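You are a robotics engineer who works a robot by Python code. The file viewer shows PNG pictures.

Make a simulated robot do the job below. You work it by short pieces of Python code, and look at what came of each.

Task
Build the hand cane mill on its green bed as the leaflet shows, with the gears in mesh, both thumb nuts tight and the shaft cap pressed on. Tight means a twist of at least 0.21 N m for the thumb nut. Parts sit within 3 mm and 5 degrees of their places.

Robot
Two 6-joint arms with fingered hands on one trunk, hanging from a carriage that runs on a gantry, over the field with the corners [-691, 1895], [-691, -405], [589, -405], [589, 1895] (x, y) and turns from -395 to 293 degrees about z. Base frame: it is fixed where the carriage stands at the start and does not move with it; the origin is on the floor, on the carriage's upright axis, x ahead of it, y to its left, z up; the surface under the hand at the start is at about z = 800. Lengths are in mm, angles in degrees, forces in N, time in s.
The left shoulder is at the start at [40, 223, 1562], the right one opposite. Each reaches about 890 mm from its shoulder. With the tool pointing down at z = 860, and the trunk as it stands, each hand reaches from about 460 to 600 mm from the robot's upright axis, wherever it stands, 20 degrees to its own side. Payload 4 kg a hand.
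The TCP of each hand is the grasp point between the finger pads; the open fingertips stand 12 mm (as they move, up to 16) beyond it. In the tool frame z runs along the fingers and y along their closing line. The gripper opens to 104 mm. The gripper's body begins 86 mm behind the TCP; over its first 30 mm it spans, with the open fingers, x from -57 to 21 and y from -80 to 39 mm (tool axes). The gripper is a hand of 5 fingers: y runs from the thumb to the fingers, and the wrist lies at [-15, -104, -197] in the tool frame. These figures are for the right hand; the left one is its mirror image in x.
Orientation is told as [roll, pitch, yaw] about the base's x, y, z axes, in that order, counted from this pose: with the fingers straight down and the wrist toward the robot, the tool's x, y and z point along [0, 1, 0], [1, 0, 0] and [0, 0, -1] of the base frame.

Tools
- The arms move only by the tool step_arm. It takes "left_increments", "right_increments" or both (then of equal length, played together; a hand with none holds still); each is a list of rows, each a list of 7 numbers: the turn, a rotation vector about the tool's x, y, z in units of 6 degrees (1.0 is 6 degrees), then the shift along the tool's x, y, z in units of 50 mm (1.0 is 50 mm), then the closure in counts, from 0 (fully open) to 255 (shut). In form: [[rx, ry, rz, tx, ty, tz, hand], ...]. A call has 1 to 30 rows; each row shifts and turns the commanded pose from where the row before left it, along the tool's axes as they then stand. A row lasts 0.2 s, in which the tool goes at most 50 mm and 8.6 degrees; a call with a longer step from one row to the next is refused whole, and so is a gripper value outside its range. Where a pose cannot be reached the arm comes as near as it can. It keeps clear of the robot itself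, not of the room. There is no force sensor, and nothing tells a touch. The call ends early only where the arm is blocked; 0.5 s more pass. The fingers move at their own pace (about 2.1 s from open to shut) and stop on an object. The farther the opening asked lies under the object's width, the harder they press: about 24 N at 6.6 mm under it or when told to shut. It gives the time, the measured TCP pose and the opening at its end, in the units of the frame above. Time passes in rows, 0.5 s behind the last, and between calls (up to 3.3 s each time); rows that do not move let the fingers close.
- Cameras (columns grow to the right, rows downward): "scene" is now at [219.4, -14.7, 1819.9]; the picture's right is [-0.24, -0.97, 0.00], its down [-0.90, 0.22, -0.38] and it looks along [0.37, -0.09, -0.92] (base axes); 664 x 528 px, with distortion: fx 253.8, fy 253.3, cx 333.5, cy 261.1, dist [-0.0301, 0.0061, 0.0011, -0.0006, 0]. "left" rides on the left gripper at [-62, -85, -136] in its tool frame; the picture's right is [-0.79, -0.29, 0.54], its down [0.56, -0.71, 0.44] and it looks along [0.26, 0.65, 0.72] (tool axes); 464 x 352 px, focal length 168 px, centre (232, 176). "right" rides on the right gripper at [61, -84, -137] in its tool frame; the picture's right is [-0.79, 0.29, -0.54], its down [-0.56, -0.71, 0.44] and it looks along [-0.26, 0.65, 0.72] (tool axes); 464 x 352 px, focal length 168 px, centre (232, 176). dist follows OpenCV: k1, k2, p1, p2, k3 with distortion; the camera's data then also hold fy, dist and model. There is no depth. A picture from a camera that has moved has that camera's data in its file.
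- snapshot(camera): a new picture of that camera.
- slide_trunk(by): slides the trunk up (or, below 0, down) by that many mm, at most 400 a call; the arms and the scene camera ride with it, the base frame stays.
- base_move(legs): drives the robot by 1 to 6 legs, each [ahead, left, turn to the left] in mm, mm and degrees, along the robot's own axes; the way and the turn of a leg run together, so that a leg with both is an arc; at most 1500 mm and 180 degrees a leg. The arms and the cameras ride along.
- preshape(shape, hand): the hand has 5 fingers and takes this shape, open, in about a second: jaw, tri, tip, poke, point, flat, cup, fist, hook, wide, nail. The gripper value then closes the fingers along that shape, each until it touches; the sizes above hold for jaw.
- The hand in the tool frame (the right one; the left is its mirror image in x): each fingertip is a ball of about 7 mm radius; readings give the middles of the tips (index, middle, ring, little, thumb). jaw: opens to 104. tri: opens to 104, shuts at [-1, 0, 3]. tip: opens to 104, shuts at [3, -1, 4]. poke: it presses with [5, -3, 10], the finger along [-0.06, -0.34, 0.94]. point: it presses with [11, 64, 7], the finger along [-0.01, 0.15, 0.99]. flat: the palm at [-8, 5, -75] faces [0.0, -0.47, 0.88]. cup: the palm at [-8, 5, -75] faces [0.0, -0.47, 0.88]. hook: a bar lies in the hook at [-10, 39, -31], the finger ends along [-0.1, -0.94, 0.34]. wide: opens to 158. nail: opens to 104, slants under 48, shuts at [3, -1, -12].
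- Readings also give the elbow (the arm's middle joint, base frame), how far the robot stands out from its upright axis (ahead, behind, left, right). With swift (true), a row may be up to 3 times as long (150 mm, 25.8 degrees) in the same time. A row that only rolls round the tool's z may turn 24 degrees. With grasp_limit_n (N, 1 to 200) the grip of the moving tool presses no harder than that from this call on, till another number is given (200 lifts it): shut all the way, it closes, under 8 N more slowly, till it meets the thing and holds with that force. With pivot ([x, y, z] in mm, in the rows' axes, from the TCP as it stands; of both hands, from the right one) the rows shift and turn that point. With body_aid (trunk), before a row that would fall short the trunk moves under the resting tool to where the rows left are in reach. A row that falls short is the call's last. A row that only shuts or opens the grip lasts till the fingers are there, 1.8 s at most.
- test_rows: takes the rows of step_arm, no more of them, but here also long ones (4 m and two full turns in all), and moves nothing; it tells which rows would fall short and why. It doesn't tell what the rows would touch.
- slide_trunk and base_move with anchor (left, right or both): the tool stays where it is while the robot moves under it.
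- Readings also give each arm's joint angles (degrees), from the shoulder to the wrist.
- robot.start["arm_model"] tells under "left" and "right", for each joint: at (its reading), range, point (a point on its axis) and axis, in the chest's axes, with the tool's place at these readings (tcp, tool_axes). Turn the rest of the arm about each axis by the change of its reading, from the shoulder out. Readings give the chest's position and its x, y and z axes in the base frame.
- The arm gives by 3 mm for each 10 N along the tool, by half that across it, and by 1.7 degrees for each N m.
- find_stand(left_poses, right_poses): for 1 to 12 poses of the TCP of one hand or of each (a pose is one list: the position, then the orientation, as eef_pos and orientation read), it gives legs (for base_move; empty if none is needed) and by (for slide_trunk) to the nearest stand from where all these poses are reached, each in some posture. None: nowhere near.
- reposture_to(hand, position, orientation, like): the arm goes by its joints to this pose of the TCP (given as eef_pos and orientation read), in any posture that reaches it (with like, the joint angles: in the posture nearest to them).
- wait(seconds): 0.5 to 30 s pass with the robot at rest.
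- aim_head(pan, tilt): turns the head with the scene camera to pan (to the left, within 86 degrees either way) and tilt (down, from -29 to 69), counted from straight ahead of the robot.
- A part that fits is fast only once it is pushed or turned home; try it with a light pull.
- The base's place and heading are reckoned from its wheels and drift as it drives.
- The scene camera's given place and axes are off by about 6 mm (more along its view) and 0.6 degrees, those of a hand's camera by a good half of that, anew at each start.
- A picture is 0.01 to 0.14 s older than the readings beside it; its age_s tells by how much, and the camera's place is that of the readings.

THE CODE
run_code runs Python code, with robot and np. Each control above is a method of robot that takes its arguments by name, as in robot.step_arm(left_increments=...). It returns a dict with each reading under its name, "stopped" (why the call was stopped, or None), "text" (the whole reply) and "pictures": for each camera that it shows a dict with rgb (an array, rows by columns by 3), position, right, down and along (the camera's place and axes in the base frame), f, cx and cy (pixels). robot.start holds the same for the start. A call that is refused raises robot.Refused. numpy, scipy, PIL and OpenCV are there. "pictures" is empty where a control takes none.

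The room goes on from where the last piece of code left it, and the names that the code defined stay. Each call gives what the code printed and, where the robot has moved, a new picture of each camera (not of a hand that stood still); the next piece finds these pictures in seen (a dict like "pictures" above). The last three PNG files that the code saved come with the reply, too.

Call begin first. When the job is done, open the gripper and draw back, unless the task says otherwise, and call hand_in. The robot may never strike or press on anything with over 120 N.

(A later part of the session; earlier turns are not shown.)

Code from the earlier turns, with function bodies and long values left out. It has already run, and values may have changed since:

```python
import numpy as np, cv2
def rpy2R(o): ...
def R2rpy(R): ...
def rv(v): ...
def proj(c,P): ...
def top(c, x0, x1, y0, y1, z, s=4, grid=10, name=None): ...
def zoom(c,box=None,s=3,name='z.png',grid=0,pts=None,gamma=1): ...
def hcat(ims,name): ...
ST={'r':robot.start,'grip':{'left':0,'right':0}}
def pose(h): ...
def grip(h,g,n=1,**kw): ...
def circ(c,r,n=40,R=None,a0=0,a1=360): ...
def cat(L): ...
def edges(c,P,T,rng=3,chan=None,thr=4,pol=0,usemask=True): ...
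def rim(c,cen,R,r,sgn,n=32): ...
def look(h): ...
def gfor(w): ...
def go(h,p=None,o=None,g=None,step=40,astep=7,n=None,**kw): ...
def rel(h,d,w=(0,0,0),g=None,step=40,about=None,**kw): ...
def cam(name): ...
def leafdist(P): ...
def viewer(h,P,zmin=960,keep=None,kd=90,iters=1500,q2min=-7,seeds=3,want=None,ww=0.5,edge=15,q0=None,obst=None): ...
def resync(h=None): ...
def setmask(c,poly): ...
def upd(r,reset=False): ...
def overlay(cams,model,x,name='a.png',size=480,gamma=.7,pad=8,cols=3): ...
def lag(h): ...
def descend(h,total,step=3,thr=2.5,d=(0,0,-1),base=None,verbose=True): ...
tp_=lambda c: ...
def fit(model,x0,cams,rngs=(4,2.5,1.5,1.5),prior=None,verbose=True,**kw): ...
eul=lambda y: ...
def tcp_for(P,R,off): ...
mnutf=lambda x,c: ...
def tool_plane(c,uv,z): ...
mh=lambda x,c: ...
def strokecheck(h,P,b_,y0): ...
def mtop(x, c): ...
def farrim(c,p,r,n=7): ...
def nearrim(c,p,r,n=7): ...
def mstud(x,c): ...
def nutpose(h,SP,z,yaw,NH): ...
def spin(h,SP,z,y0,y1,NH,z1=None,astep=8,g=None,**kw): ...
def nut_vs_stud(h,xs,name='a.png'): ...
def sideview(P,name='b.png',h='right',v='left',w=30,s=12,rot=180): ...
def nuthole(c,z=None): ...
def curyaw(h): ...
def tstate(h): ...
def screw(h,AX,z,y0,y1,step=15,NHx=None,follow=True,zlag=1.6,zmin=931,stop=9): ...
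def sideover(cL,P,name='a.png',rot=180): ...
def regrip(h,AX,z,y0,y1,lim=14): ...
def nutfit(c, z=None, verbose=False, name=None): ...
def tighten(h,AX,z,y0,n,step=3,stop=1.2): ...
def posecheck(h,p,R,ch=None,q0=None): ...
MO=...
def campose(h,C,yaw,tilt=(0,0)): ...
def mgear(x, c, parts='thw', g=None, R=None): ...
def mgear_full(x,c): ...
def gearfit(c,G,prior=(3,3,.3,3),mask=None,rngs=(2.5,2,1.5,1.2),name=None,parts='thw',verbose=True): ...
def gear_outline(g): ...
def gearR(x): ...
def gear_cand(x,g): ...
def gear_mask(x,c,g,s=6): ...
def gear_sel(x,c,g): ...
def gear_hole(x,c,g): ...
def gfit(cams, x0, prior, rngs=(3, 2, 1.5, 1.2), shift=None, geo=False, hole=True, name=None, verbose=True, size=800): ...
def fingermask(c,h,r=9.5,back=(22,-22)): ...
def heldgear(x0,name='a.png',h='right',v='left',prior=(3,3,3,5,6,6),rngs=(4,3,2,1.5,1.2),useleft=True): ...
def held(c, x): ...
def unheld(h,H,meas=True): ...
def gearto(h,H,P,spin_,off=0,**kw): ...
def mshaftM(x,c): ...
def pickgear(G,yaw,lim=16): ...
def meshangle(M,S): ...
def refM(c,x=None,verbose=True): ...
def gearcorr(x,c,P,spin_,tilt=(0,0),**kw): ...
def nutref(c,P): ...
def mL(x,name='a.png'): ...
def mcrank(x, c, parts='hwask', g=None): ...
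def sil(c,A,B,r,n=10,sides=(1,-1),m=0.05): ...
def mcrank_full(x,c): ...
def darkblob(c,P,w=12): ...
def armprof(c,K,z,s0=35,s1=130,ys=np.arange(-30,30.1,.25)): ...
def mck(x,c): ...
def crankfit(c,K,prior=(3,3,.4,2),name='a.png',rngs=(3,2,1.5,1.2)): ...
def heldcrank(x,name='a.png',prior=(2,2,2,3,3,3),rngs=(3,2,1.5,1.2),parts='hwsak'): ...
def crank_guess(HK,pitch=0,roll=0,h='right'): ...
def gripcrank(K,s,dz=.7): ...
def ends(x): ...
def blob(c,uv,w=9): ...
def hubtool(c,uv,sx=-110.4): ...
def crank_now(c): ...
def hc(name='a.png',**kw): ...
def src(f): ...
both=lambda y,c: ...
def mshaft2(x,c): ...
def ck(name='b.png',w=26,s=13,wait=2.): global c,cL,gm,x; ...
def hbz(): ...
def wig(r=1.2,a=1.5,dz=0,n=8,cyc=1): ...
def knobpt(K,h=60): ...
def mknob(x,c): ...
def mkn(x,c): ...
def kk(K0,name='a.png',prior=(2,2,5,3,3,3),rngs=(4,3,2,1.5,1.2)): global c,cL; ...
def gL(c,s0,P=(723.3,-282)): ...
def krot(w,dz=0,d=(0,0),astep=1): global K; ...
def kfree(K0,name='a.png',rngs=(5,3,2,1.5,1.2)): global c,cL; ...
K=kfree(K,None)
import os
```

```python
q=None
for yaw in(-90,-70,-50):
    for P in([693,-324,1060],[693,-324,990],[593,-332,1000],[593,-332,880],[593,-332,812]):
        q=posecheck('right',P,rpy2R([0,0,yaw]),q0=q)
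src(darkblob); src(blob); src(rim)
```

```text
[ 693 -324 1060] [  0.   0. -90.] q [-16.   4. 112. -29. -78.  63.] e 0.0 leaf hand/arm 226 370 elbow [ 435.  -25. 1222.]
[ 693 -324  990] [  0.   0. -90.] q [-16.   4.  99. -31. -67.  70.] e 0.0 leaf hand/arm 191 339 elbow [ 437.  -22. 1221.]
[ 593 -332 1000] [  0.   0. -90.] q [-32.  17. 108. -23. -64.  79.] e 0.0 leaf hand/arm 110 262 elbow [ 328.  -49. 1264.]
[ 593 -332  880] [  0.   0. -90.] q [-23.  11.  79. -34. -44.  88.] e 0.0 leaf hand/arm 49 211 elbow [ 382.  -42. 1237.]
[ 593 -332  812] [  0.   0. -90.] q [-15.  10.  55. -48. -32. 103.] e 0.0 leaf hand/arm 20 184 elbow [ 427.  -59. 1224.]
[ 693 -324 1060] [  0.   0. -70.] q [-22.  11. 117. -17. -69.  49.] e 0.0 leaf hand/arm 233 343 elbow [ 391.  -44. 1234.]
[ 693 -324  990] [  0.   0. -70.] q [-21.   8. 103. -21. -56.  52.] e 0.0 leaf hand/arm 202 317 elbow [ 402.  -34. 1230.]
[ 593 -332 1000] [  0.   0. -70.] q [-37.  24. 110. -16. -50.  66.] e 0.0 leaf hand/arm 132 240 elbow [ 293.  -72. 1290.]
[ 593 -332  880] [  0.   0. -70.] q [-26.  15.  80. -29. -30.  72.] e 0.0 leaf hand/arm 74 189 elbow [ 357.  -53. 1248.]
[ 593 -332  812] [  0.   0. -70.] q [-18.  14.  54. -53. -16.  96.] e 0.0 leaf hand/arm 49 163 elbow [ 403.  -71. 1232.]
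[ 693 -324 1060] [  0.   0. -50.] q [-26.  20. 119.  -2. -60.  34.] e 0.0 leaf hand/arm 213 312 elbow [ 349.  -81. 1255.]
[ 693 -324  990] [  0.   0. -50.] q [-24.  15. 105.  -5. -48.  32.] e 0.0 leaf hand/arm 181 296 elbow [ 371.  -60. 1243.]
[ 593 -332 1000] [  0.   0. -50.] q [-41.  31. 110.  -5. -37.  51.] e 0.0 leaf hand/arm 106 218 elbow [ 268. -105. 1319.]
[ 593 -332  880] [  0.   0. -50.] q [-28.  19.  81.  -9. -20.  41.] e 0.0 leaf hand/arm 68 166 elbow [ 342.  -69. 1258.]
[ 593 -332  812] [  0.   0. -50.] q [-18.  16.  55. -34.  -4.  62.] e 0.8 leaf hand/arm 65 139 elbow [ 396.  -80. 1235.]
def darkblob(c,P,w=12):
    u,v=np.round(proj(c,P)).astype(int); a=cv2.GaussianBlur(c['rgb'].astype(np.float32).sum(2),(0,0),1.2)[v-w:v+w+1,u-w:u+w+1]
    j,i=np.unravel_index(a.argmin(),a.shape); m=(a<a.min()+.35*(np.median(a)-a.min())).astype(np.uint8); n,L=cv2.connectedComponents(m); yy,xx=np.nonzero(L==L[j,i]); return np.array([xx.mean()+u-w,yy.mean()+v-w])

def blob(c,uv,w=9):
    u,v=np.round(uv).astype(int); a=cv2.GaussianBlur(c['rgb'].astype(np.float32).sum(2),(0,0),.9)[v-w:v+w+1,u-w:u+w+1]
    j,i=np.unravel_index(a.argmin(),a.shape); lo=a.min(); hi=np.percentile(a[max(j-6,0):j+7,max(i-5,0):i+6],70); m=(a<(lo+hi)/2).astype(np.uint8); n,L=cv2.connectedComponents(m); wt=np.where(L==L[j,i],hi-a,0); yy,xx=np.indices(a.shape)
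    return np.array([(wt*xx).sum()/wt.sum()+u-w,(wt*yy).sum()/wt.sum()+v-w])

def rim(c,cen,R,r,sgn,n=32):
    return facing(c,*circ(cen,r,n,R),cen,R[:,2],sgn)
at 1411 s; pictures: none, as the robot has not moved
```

```python
resync(); grip('right',gfor(50))
go('right',[700,-400,1078],rpy2R([0,0,-130]),step=25,astep=6)
go('right',[660,-330,1070],rpy2R([0,0,-75]),step=25,astep=6)
go('right',[590,-325,1040],step=25)
CC=[]
for P in([593,-332,930],[593,-332,870]):
    go('right',P,step=25); CC.append(setmask(look('right'),MO))
ims=[]
for cc in CC+[cam('left')]:
    u,v=proj(cc,[593,-332,810]); ims.append(zoom(cc,(u-25,v-25,u+25,v+25),12,None,gamma=.5))
hcat(ims,'a.png')
```

```text
at 1421 s; pictures: scene, right, a.png
```

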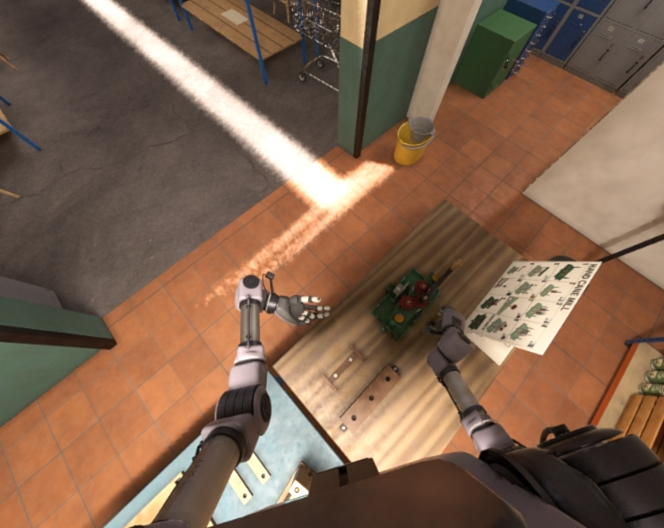

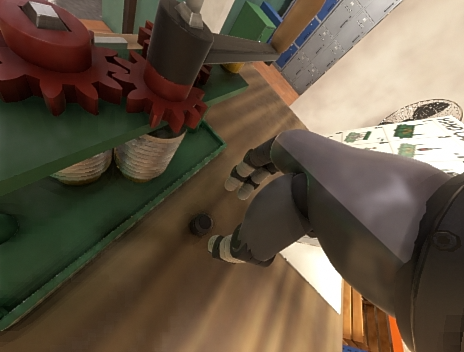

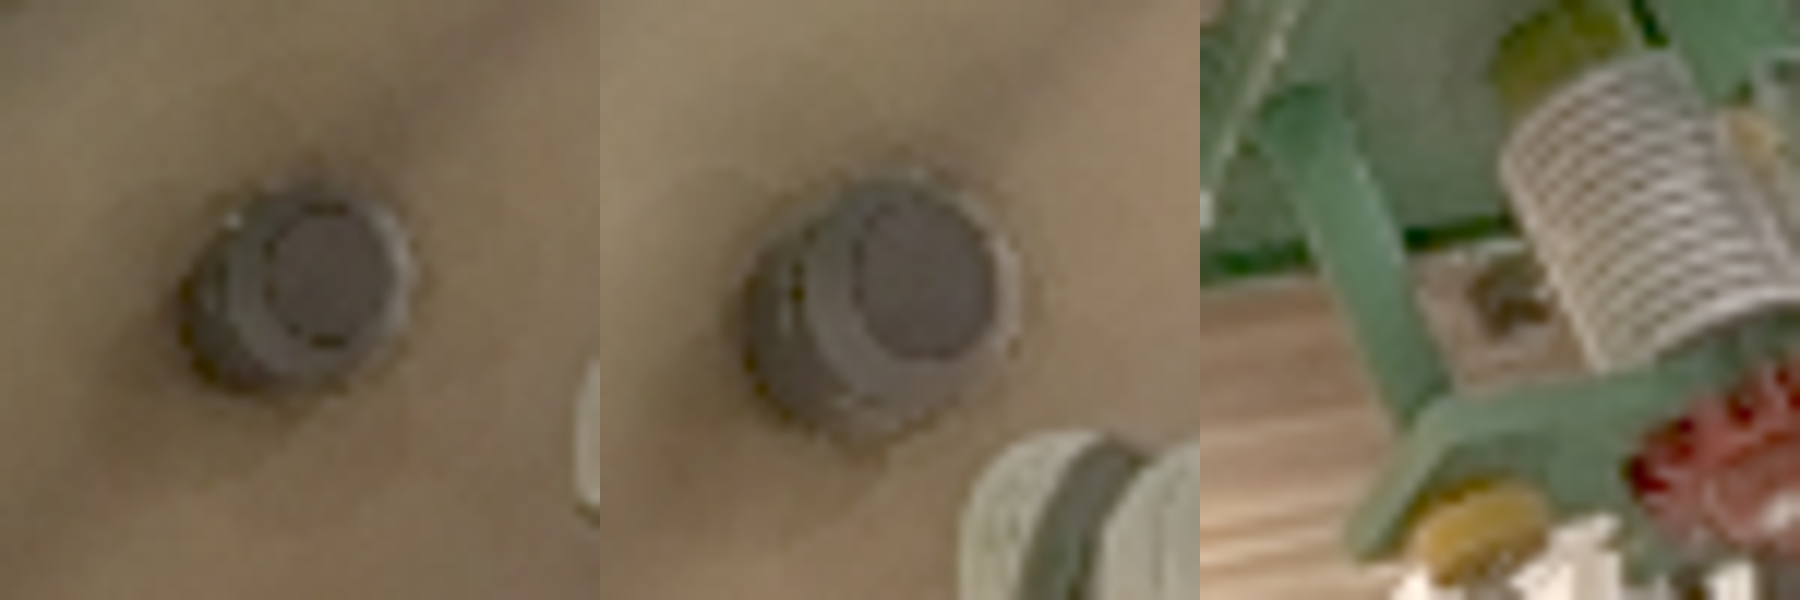

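```python
def mcap(x,c,parts='tsb',R=np.eye(3)):
    # x: cx,cy,z bottom,r,h shoulder,h top,r top
    p=np.array(x[:3]); a=R[:,2]; v=R.T@(c['position']-p); an=np.degrees(np.arctan2(v[1],v[0])); M=[]
    if 't' in parts: M+=[circ(p+a*x[5],x[6],20,R)]
    if 's' in parts: M+=[circ(p+a*x[4],x[3],12,R,an+100,an+260),sil(c,p+a*1.5,p+a*(x[4]-1.5),x[3],4)]
    if 'b' in parts: M+=[circ(p,x[3],10,R,an-75,an+75)]
    if 'f' in parts: M+=[circ(p+a*x[4],x[3],10,R,an-75,an+75)]
    return cat(M)
CP=fit(mcap,[593,-332,801,12,16,21,8.5],CC,rngs=(4,3,2,1.5,1.2),prior=[4,4,1,2,5,5,2],thr=1.5)
overlay(CC,mcap,CP,'a.png',size=700,gamma=.45)
zoom(CC[1],(0,0,260,190),5,None,gamma=.55).save('b.png')
```

```text
fit [ 593.33 -332.67  799.5    12.68    9.4    18.15    7.94] sd [0.17 0.38 0.89 0.14 0.87 0.69 0.1 ] n [44, 36] med 0.28
at 1421 s; pictures: a.png, b.png
```

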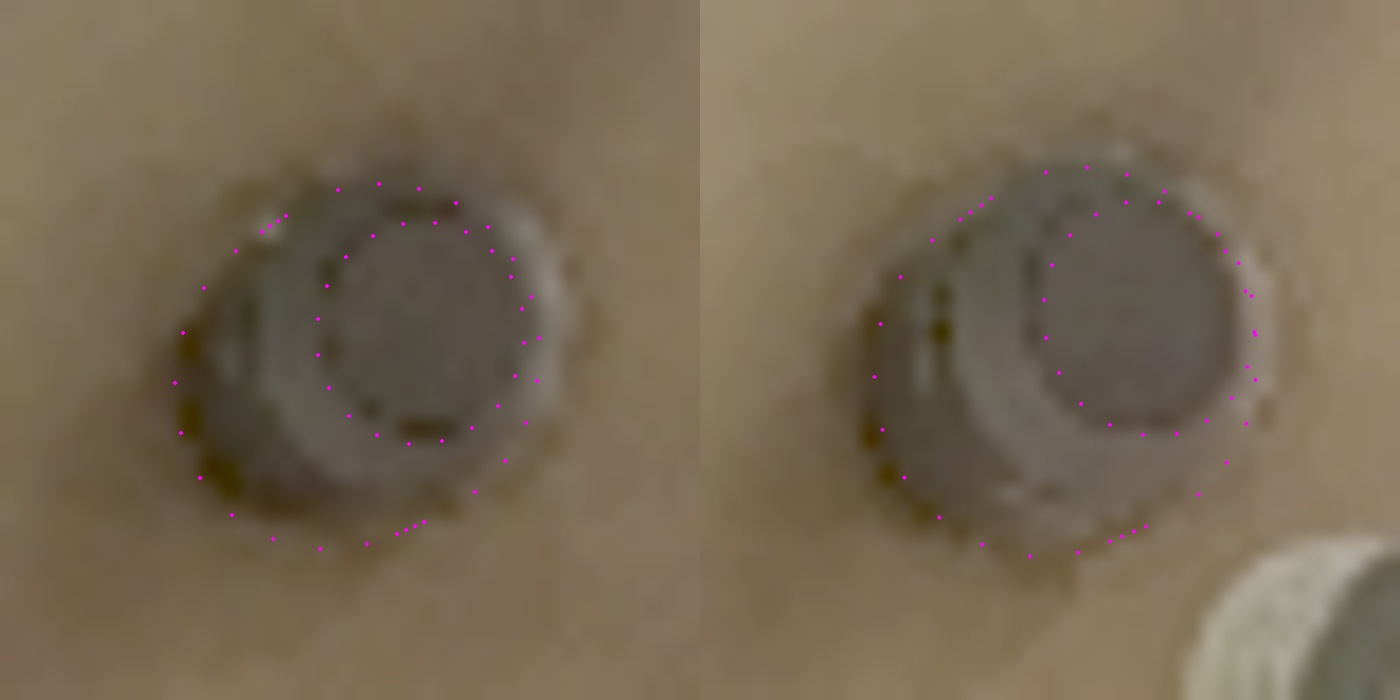

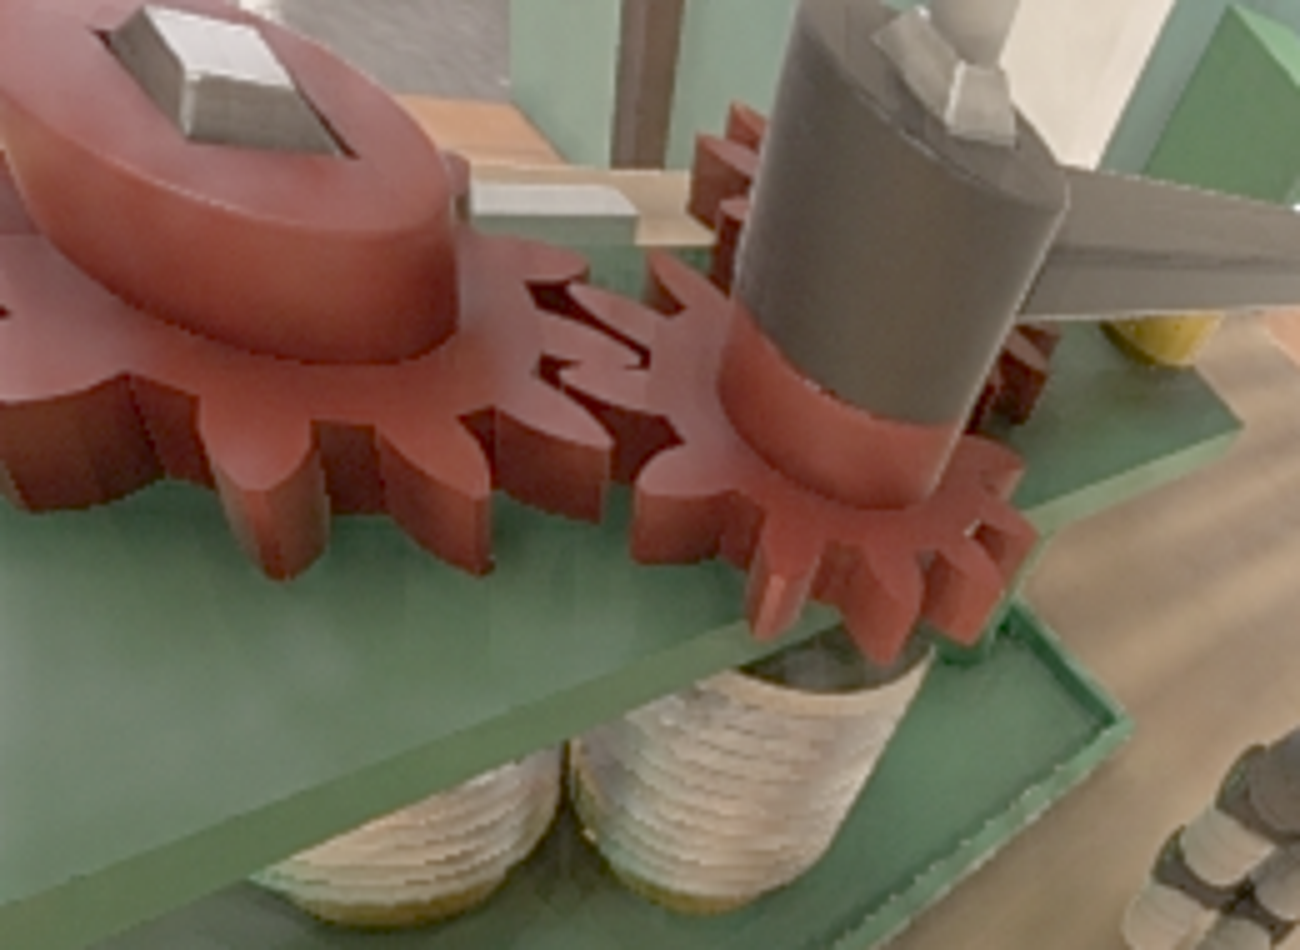

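```python
go('right',[593,-332,842],step=12); CC.append(setmask(look('right'),MO))
m2=lambda x,c:mcap(x,c,'tsbf')
CP=fit(m2,[593.3,-332.7,801,12,15,20,8],CC[1:],rngs=(2.5,2,1.5,1.2),prior=[4,4,.5,2,3,3,2],thr=1.2)
overlay(CC[1:],m2,CP,'a.png',size=700,gamma=.45)
u,v=proj(CC[2],[593,-332,810]); zoom(CC[2],(u-25,v-25,u+25,v+25),18,None,gamma=.45).save('b.png')
```

```text
fit [ 595.82 -329.2   801.38   11.11   17.81   22.61    8.26] sd [0.14 0.32 0.48 0.09 0.49 0.46 0.08] n [48, 51] med 0.29
at 1423 s; pictures: scene, right, a.png, b.png
```

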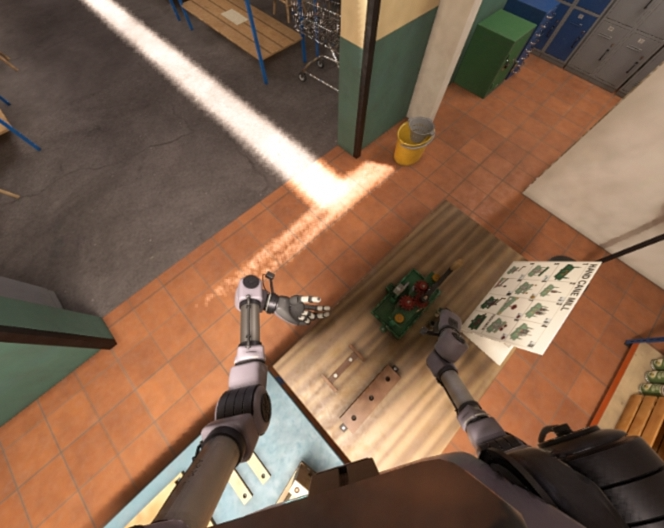

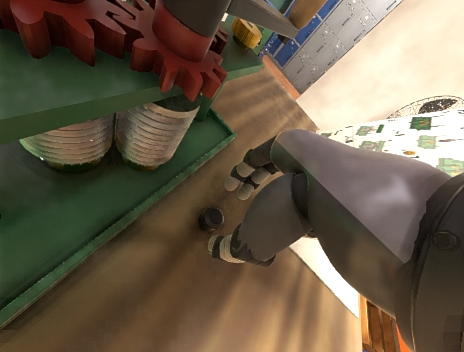

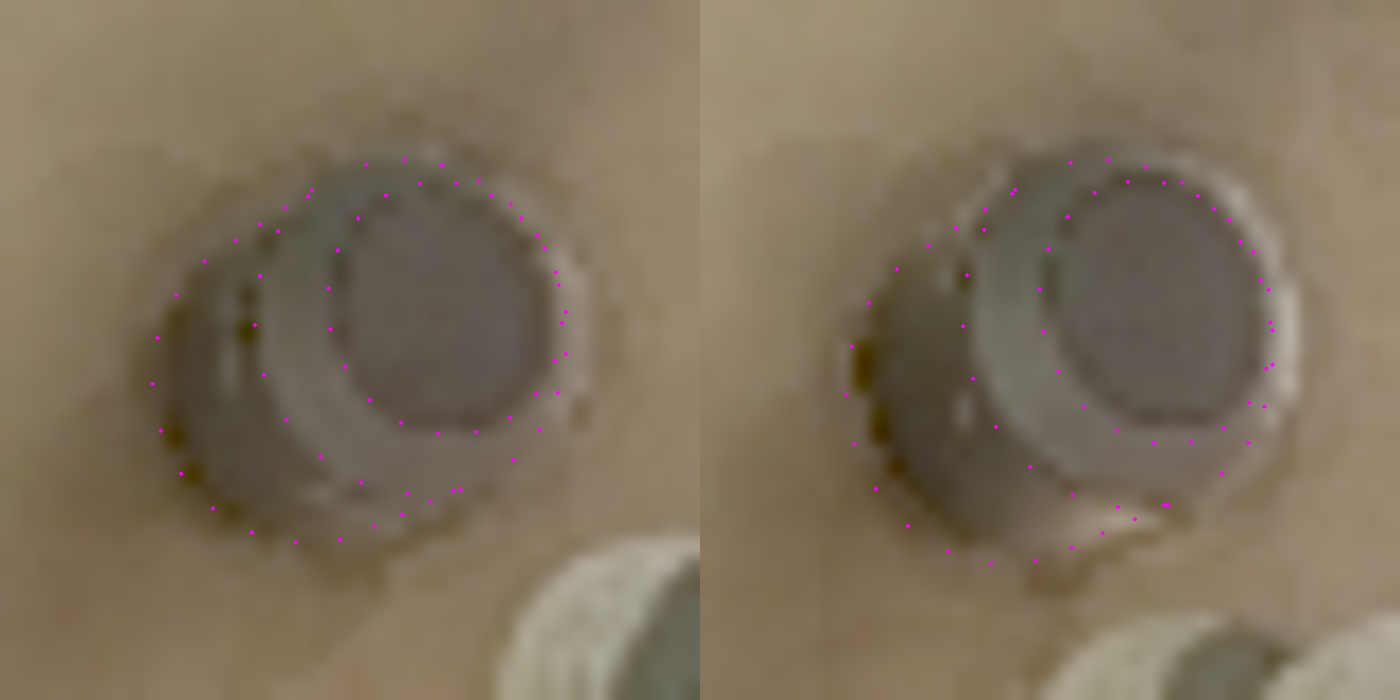

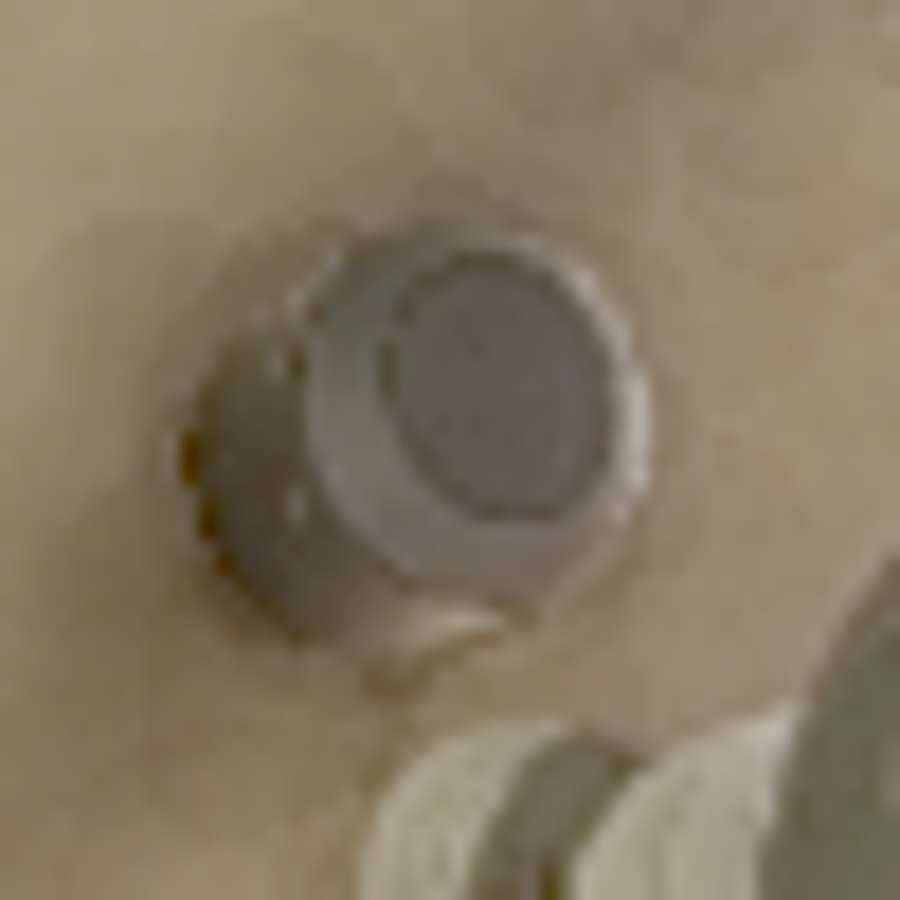

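```python
CG=np.array([11.3,16.8,22.,7.7])
def capfit(c,p0,parts='tsbf',prior=(3,3,.2),R=np.eye(3),verbose=True):
    return fit(lambda x,c:mcap(np.r_[x,CG],c,parts,R),p0,[c],rngs=(2.5,2,1.5,1.2),prior=prior,thr=1.2,verbose=verbose)
for cc in CC: capfit(cc,[595,-330,801])
cp=capfit(CC[2],[595,-330,801]); Rc=rpy2R([0,0,-75]); NHc=np.array([-1.3,.5,0])
grip('right',gfor(44))
go('right',np.r_[cp[:2],828]-Rc@NHc,step=7)
c=setmask(look('right'),MO); cp=capfit(c,cp); print('in hand',c['tcp'][1].T@(cp-c['tcp'][0]),lag('right'))
overlay([c],lambda x,c:(np.r_[mcap(np.r_[cp,CG],c,'tsbf')[0],tp_(c)[[0,1,4]]],None),cp,'a.png',size=800,gamma=.45)
```

```text
fit [ 594.16 -330.98  801.  ] sd [0.13 0.14 0.2 ] n [45] med 0.26
fit [ 595.3  -329.29  801.04] sd [0.1  0.14 0.2 ] n [48] med 0.3
fit [ 595.42 -330.37  801.02] sd [0.1  0.15 0.2 ] n [51] med 0.33
fit [ 595.42 -330.37  801.02] sd [0.1  0.15 0.2 ] n [51] med 0.33
fit [ 595.47 -330.54  801.08] sd [0.1  0.16 0.19] n [52] med 0.29
in hand [ 0.36 -0.28 27.24] [-1.06 -0.95  0.59]
at 1425 s; pictures: scene, right, a.png
```

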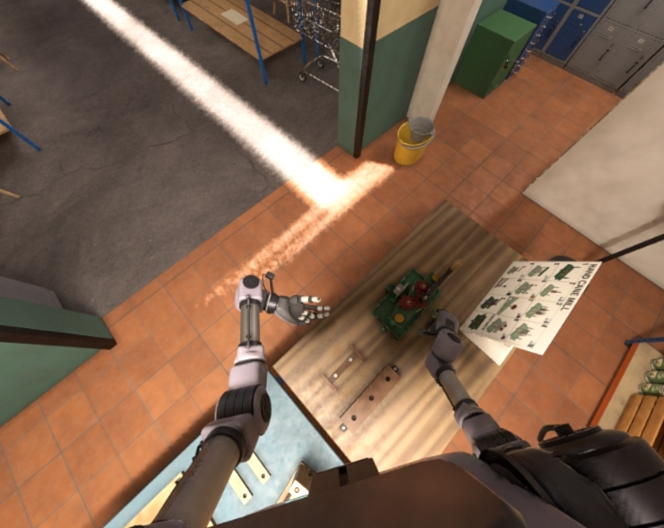

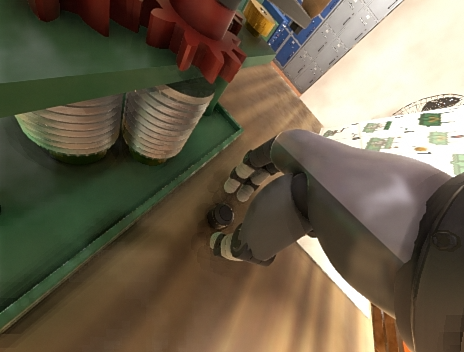

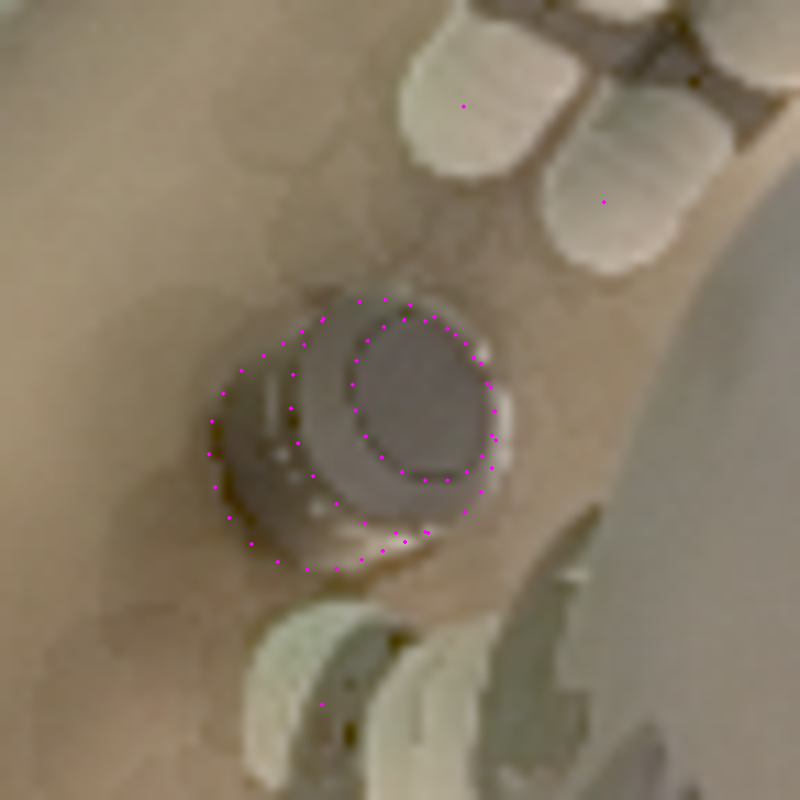

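```python
e=c['tcp'][1].T@(cp-c['tcp'][0])-NHc; e[2]=0
rel('right',Rc@e*.8); 
descend('right',13.5,step=4.5,thr=1.8)
c=setmask(look('right'),MO); cp=capfit(c,cp); print('in hand',c['tcp'][1].T@(cp-c['tcp'][0]),lag('right'),pose('right')[0])
grip('right',gfor(29)); grip('right',255,grasp_limit_n=14); upd(robot.wait(seconds=.8))
print(ST['r']['right_width'],np.array(ST['r']['right_fingertips'])[[0,1,4]],lag('right'))
c2=look('right')
u,v=proj(c,cp+[0,0,10]); hcat([zoom(cc,(u-28,v-28,u+28,v+28),14,None,gamma=.45) for cc in(c,c2)],'a.png')
```

```text
descend (travel, held back) [(4.5, 0.1), (9.0, -0.4), (13.5, 0.2)] lateral [0.01 0.91 0.  ] cmd [ 597.66 -328.6   814.5 ]
fit [ 594.76 -330.79  801.11] sd [0.1  0.16 0.19] n [47] med 0.25
in hand [-1.93  0.72 14.03] [-1.29 -0.5   0.34] [ 596.4 -329.5  815.3]
17.9 [[  7.2  13.9   4.2]
 [-10.8  15.5   4.5]
 [  0.4 -16.1   2.9]] [-1.29 -0.5   0.34]
at 1432 s; pictures: scene, right, a.png
```

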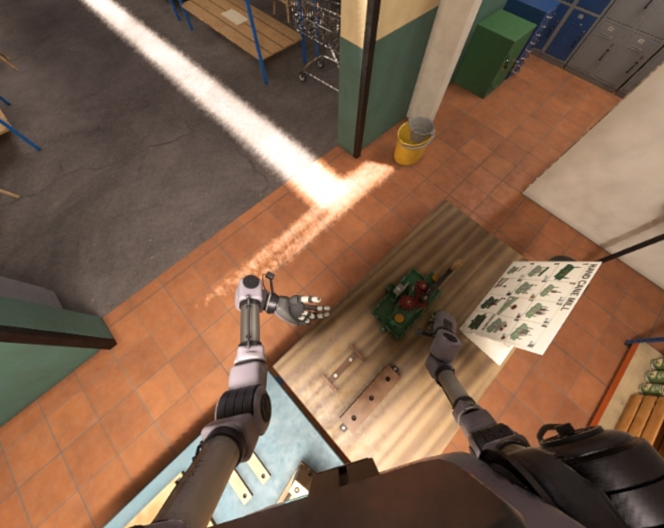

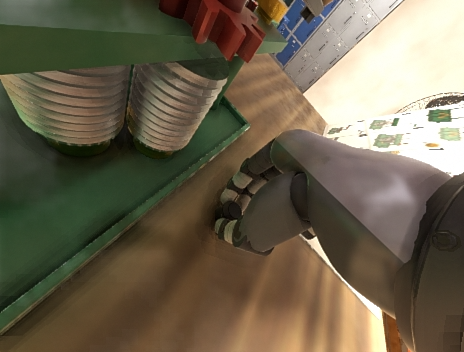

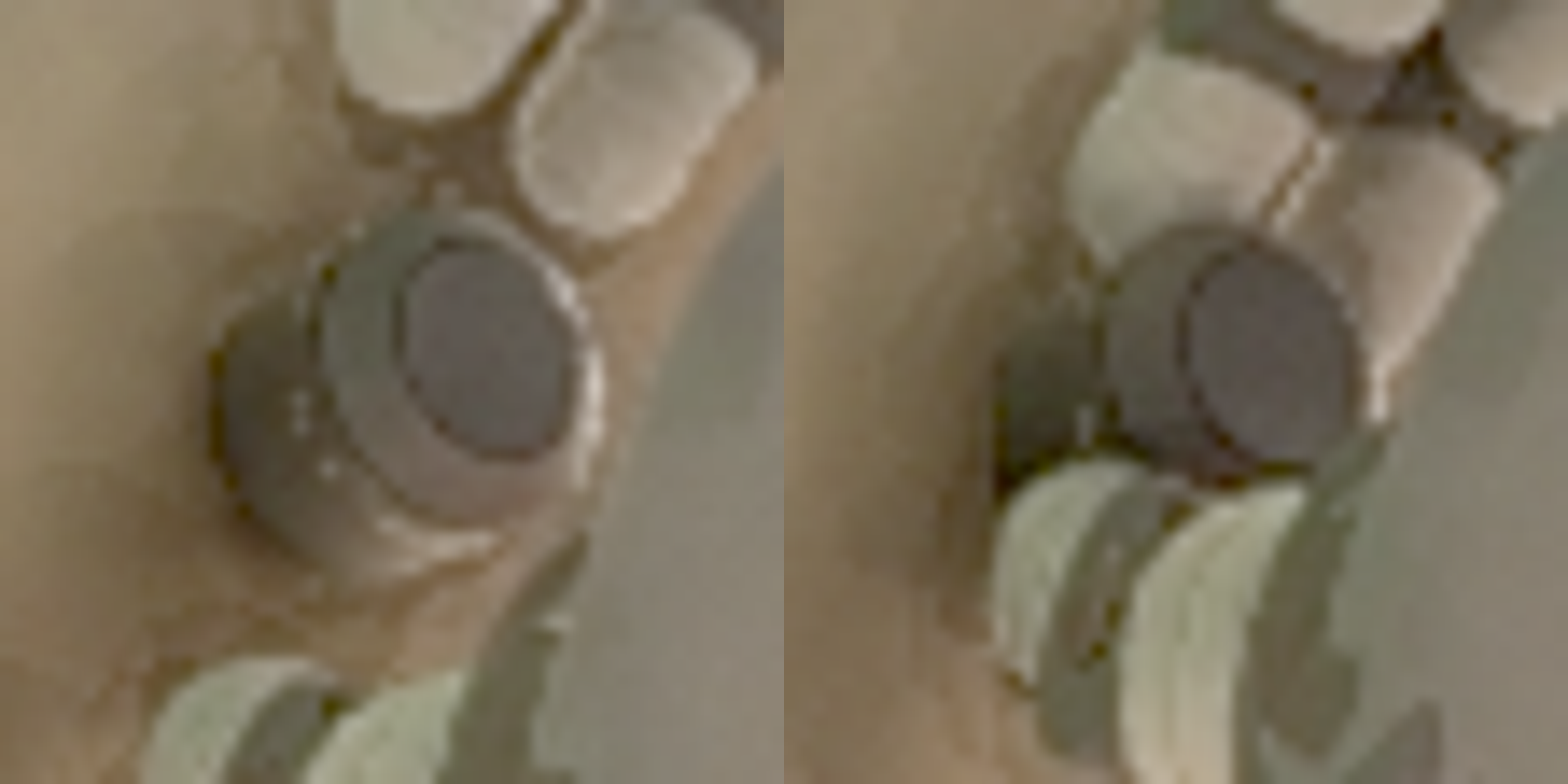

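```python
rel('right',[0,0,16],step=4); rel('right',[-5,0,100],step=16); print(ST['r']['right_width'])
go('right',[600,-328,1045],step=20)
go('right',np.r_[693,-324,1040]-Rc@NHc,step=16)
upd(robot.wait(seconds=.5))
c=look('right'); cL=cam('left'); print(ST['r']['right_width'],np.array(ST['r']['right_fingertips'])[[0,1,4]])
u,v=proj(c,[693,-324,1005]); a=zoom(c,(u-40,v-40,u+40,v+40),11,None,gamma=.45)
u,v=proj(cL,[693,-324,1005]); b=zoom(cL,(u-30,v-30,u+30,v+30),14,None,gamma=.55).rotate(180); hcat([a,b],'a.png')
```

```text
17.9
18.2 [[  7.2  13.9   4.2]
 [ -9.7  15.4   3.3]
 [  0.4 -16.1   2.9]]
at 1439 s; pictures: scene, right, a.png
```

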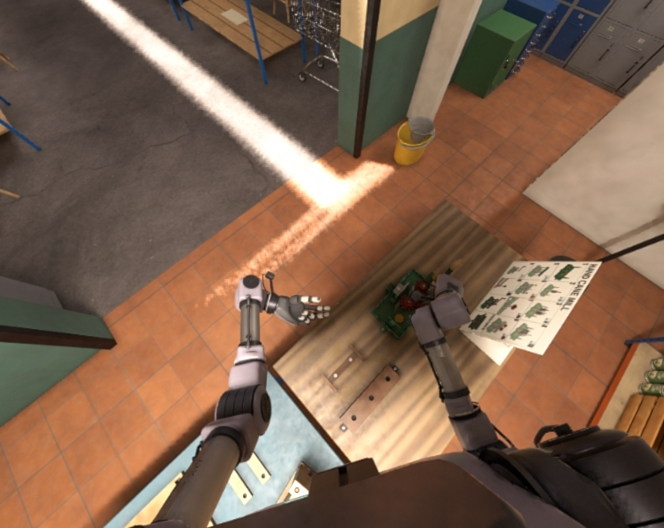

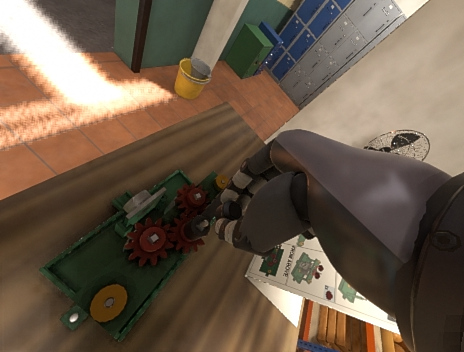

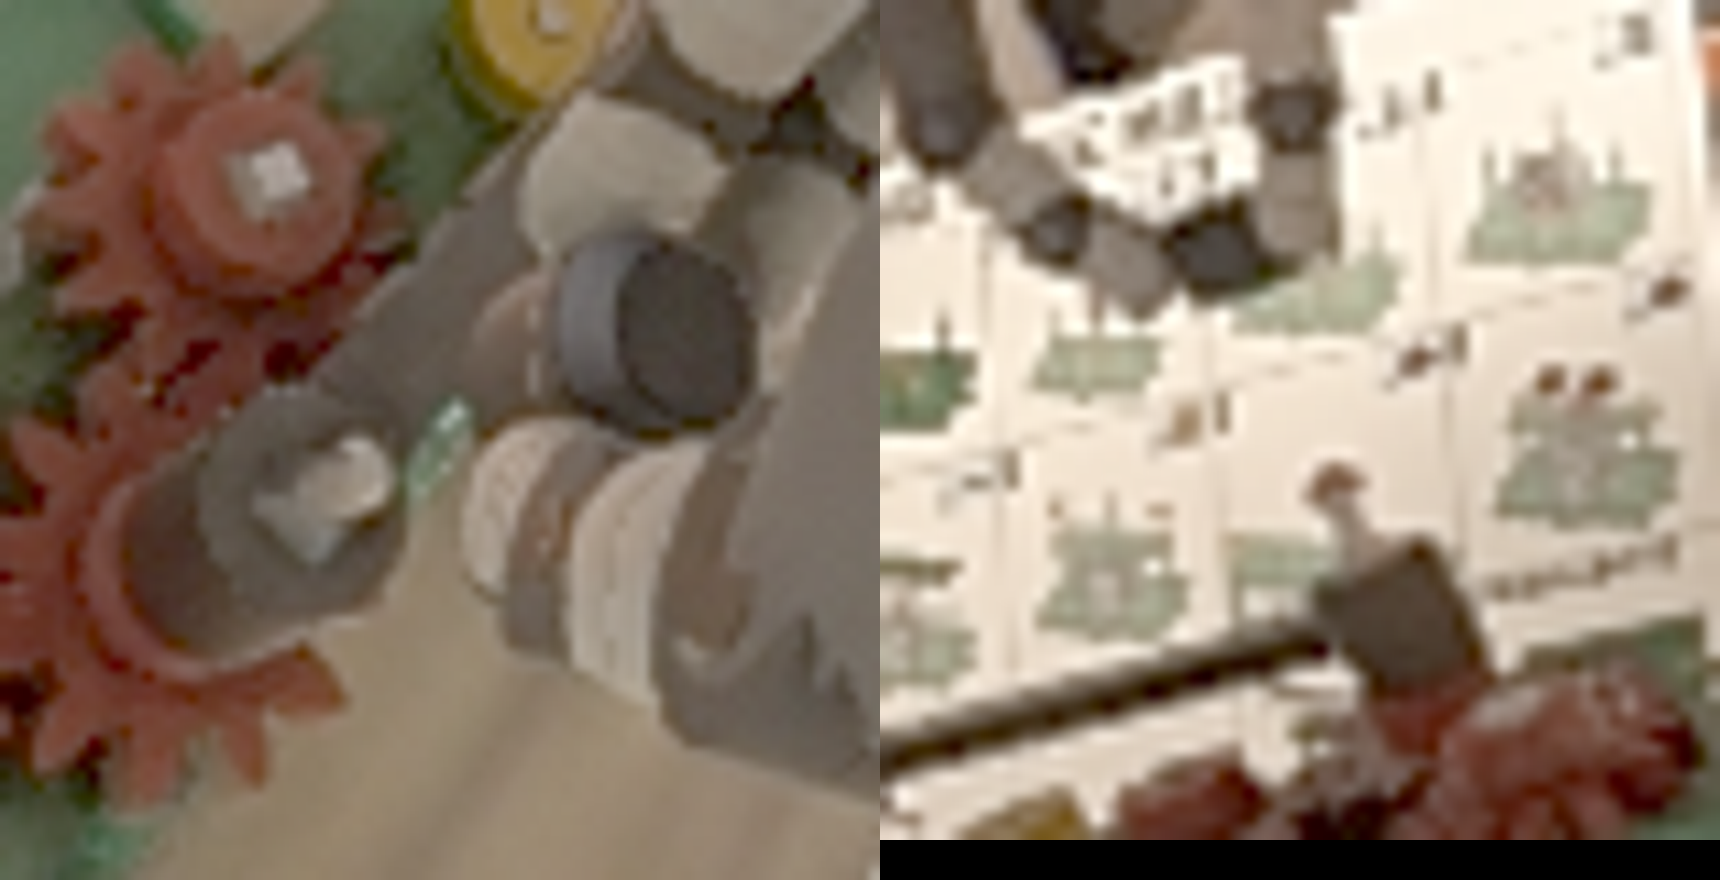

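```python
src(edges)
MC=[[(214,222),(224,218),(232,220),(240,217),(246,205),(252,196),(275,125),(464,140),(464,352),(390,352),(320,240),(262,266),(210,245)]]
def capheld(c,H0,prior=(1.5,1.5,.3,2,2),verbose=True):
    # H: bottom centre in the tool frame, tilt about tool x,y
    p,R=c['tcp']; c=setmask(c,MC)
    def m(H,c):
        Rc_=R@rv([H[3],H[4],0])@np.diag([1,-1,-1.]); return mcap(np.r_[p+R@H[:3],CG],c,'tsbf',Rc_)
    H=fit(m,H0,[c],rngs=(2,1.5,1.2,1),prior=prior,thr=1.2,verbose=verbose); return H,m
H2,m=capheld(c2,[-1.5,.5,14,0,0],prior=(1.5,1.5,.1,.3,.3)); overlay([c2],m,H2,'a.png',size=700,gamma=.45)
H3,m=capheld(c,H2); overlay([c],m,H3,'b.png',size=700,gamma=.45)
```

```text
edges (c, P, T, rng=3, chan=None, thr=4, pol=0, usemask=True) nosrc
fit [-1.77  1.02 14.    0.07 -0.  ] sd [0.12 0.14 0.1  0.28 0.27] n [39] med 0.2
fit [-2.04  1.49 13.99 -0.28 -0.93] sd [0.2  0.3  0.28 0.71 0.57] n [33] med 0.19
at 1439 s; pictures: a.png, b.png
```

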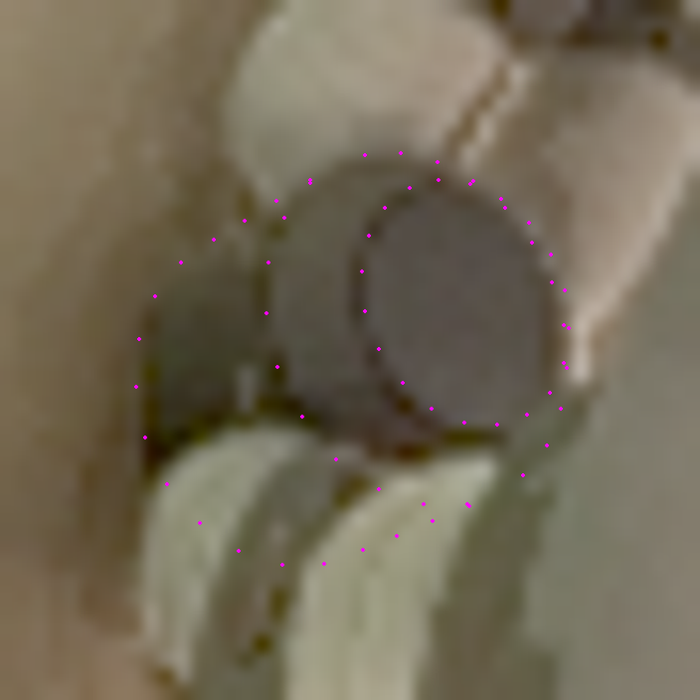

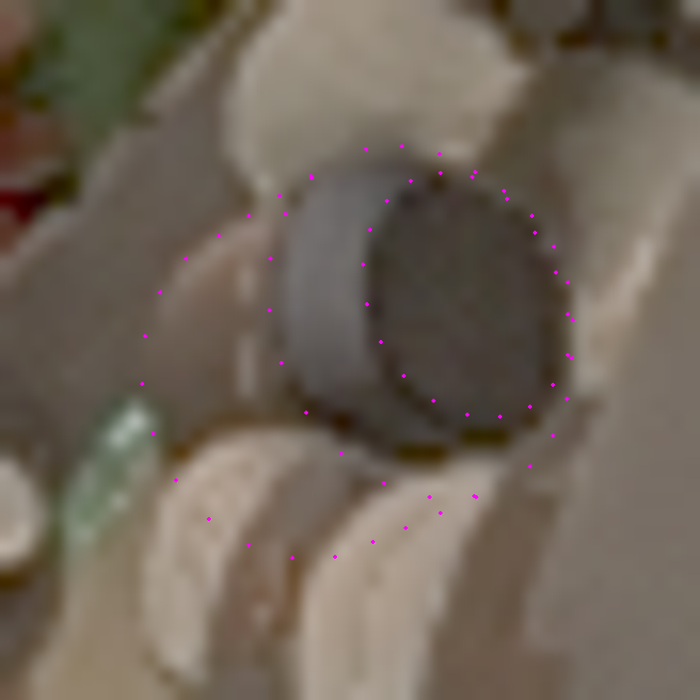

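```python
def mpin(x,c):
    # x: cx,cy,ztop,r
    p=np.array(x[:3]); v=c['position']-p; an=np.degrees(np.arctan2(v[1],v[0]))
    return cat([circ(p-[0,0,1.],x[3],9,np.eye(3),an+100,an+260),sil(c,p-[0,0,11],p-[0,0,2],x[3],5)])
def mhub(x,c):
    p=np.array(x[:3]); v=c['position']-p; an=np.degrees(np.arctan2(v[1],v[0]))
    return cat([circ(p,13.55,30,np.eye(3),-40,220),sil(c,p-[0,0,24],p-[0,0,2],13.55,6),circ(p-[0,0,26.5],13.55,10,np.eye(3),an-70,an+70)])
cP=[setmask(c,MO)]
pn=fit(mpin,[693,-324,990,3.5],cP,rngs=(2.5,2,1.5,1.2),prior=[2,2,.3,.5],thr=2)
hb=fit(mhub,[693,-324,970.2],cP,rngs=(2.5,2,1.5,1.2),prior=[2,2,.3],thr=2)
overlay(cP,lambda x,c:cat([mpin(pn,c),mhub(hb,c)]),pn,'a.png',size=800,gamma=.5)
rel('right',[0,0,-22],step=6); upd(robot.wait(seconds=.5))
c=setmask(look('right'),MO); cP.append(c)
pn2=fit(mpin,pn,[c],rngs=(2.5,2,1.5,1.2),prior=[2,2,.3,.3],thr=2)
hb2=fit(mhub,hb,[c],rngs=(2.5,2,1.5,1.2),prior=[2,2,.3],thr=2)
p,R=c['tcp']; print('cap bottom',p+R@np.array([-1.9,.9,14]),R2rpy(R),lag('right'))
overlay([c],lambda x,c:cat([mpin(pn2,c),mhub(hb2,c)]),pn,'b.png',size=800,gamma=.5)
```

```text
fit [ 694.37 -322.87  989.98    3.71] sd [0.17 0.28 0.3  0.13] n [18] med 0.12
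fit [ 693.58 -324.86  970.29] sd [0.12 0.17 0.29] n [36] med 0.24
fit [ 694.93 -323.18  989.99    3.87] sd [0.18 0.4  0.3  0.12] n [15] med 0.22
fit [ 695.5 -325.4  970.3] sd [0.11 0.19 0.3 ] n [29] med 0.17
cap bottom [ 692.38 -324.75 1004.88] [ -0.2  -0.2 -74.6] [-0.88  0.24  0.99]
at 1441 s; pictures: scene, right, a.png, b.png
```

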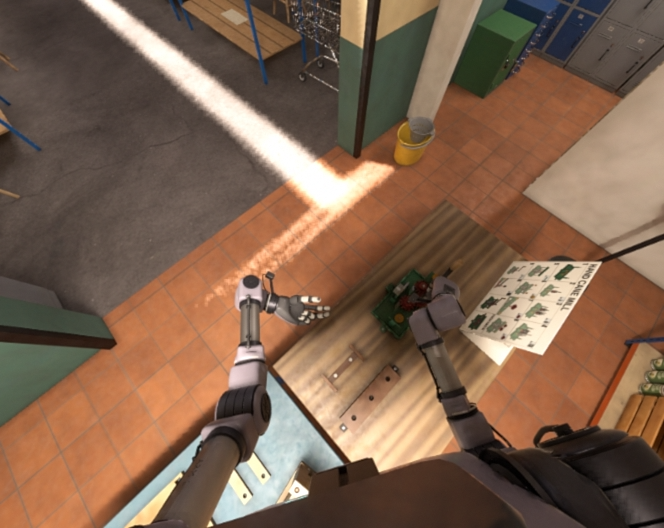

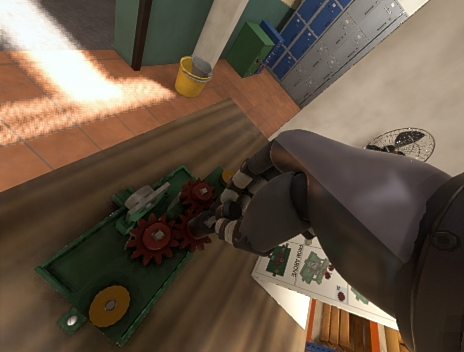

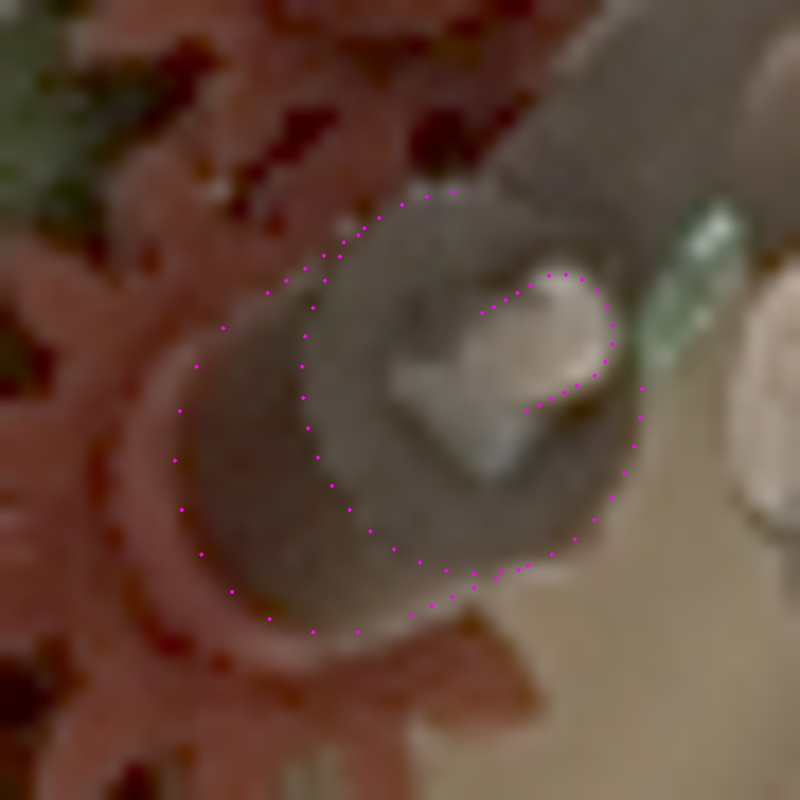

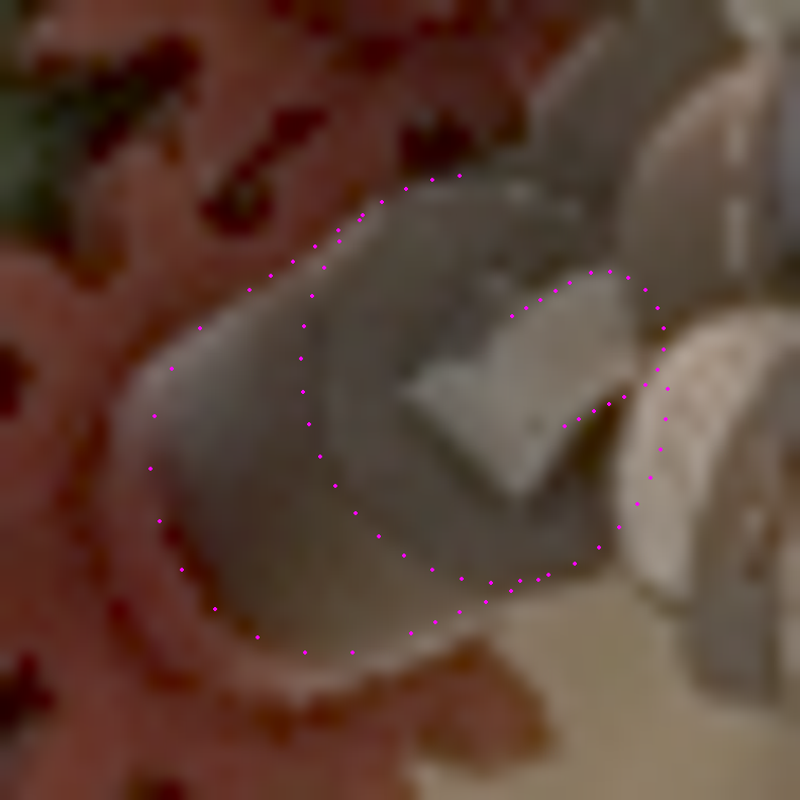

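```python
NHc=np.array([-1.9,.9,0])
SPN=np.array([693.6,-324.6])
go('right',np.r_[SPN,1042]-Rc@NHc,step=10)
cQ=[]; 
for y0,y1 in((-75,-30),(-30,-150)):
    spin('right',SPN,1042,y0,y1,NHc,astep=8); upd(robot.wait(seconds=.5)); cQ.append(setmask(look('right'),MO))
for cc in [cP[0]]+cQ:
    a=fit(mpin,[693.6,-324.6,992,3.7],[cc],rngs=(2.5,2,1.5,1.2),prior=[2,2,.05,.3],thr=2,verbose=False)
    b=fit(mhub,[693.6,-324.6,970.2],[cc],rngs=(2.5,2,1.5,1.2),prior=[2,2,.05],thr=2,verbose=False)
    v=cc['position']-a[:3]; print('pin',a,'hub',b,'diff',a[:2]-b[:2],'dxy/dz',v[:2]/v[2])
pn=fit(mpin,[693.6,-324.6,992,3.7],[cP[0]]+cQ,rngs=(2.5,2,1.5,1.2),prior=[2,2,3,.5],thr=2)
hb=fit(mhub,[693.6,-324.6,970.2],[cP[0]]+cQ,rngs=(2.5,2,1.5,1.2),prior=[2,2,3],thr=2)
overlay([cP[0]]+cQ,lambda x,c:cat([mpin(pn,c),mhub(hb,c)]),pn,'a.png',size=600,gamma=.5)
```

```text
pin [ 694.69 -321.9   992.      3.63] hub [ 693.65 -324.83  970.2 ] diff [1.04 2.93] dxy/dz [0.2  0.51]
pin [ 692.69 -321.13  992.      3.54] hub [ 693.24 -324.14  970.2 ] diff [-0.55  3.01] dxy/dz [-0.21  0.51]
pin [ 696.95 -324.94  992.      3.57] hub [ 693.44 -324.7   970.2 ] diff [ 3.51 -0.25] dxy/dz [ 0.53 -0.06]
fit [ 693.83 -324.46  986.28    3.64] sd [0.09 0.1  0.32 0.08] n [18, 19, 16] med 0.21
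fit [ 693.36 -324.51  970.02] sd [0.07 0.08 0.19] n [40, 44, 43] med 0.25
at 1449 s; pictures: scene, right, a.png
```

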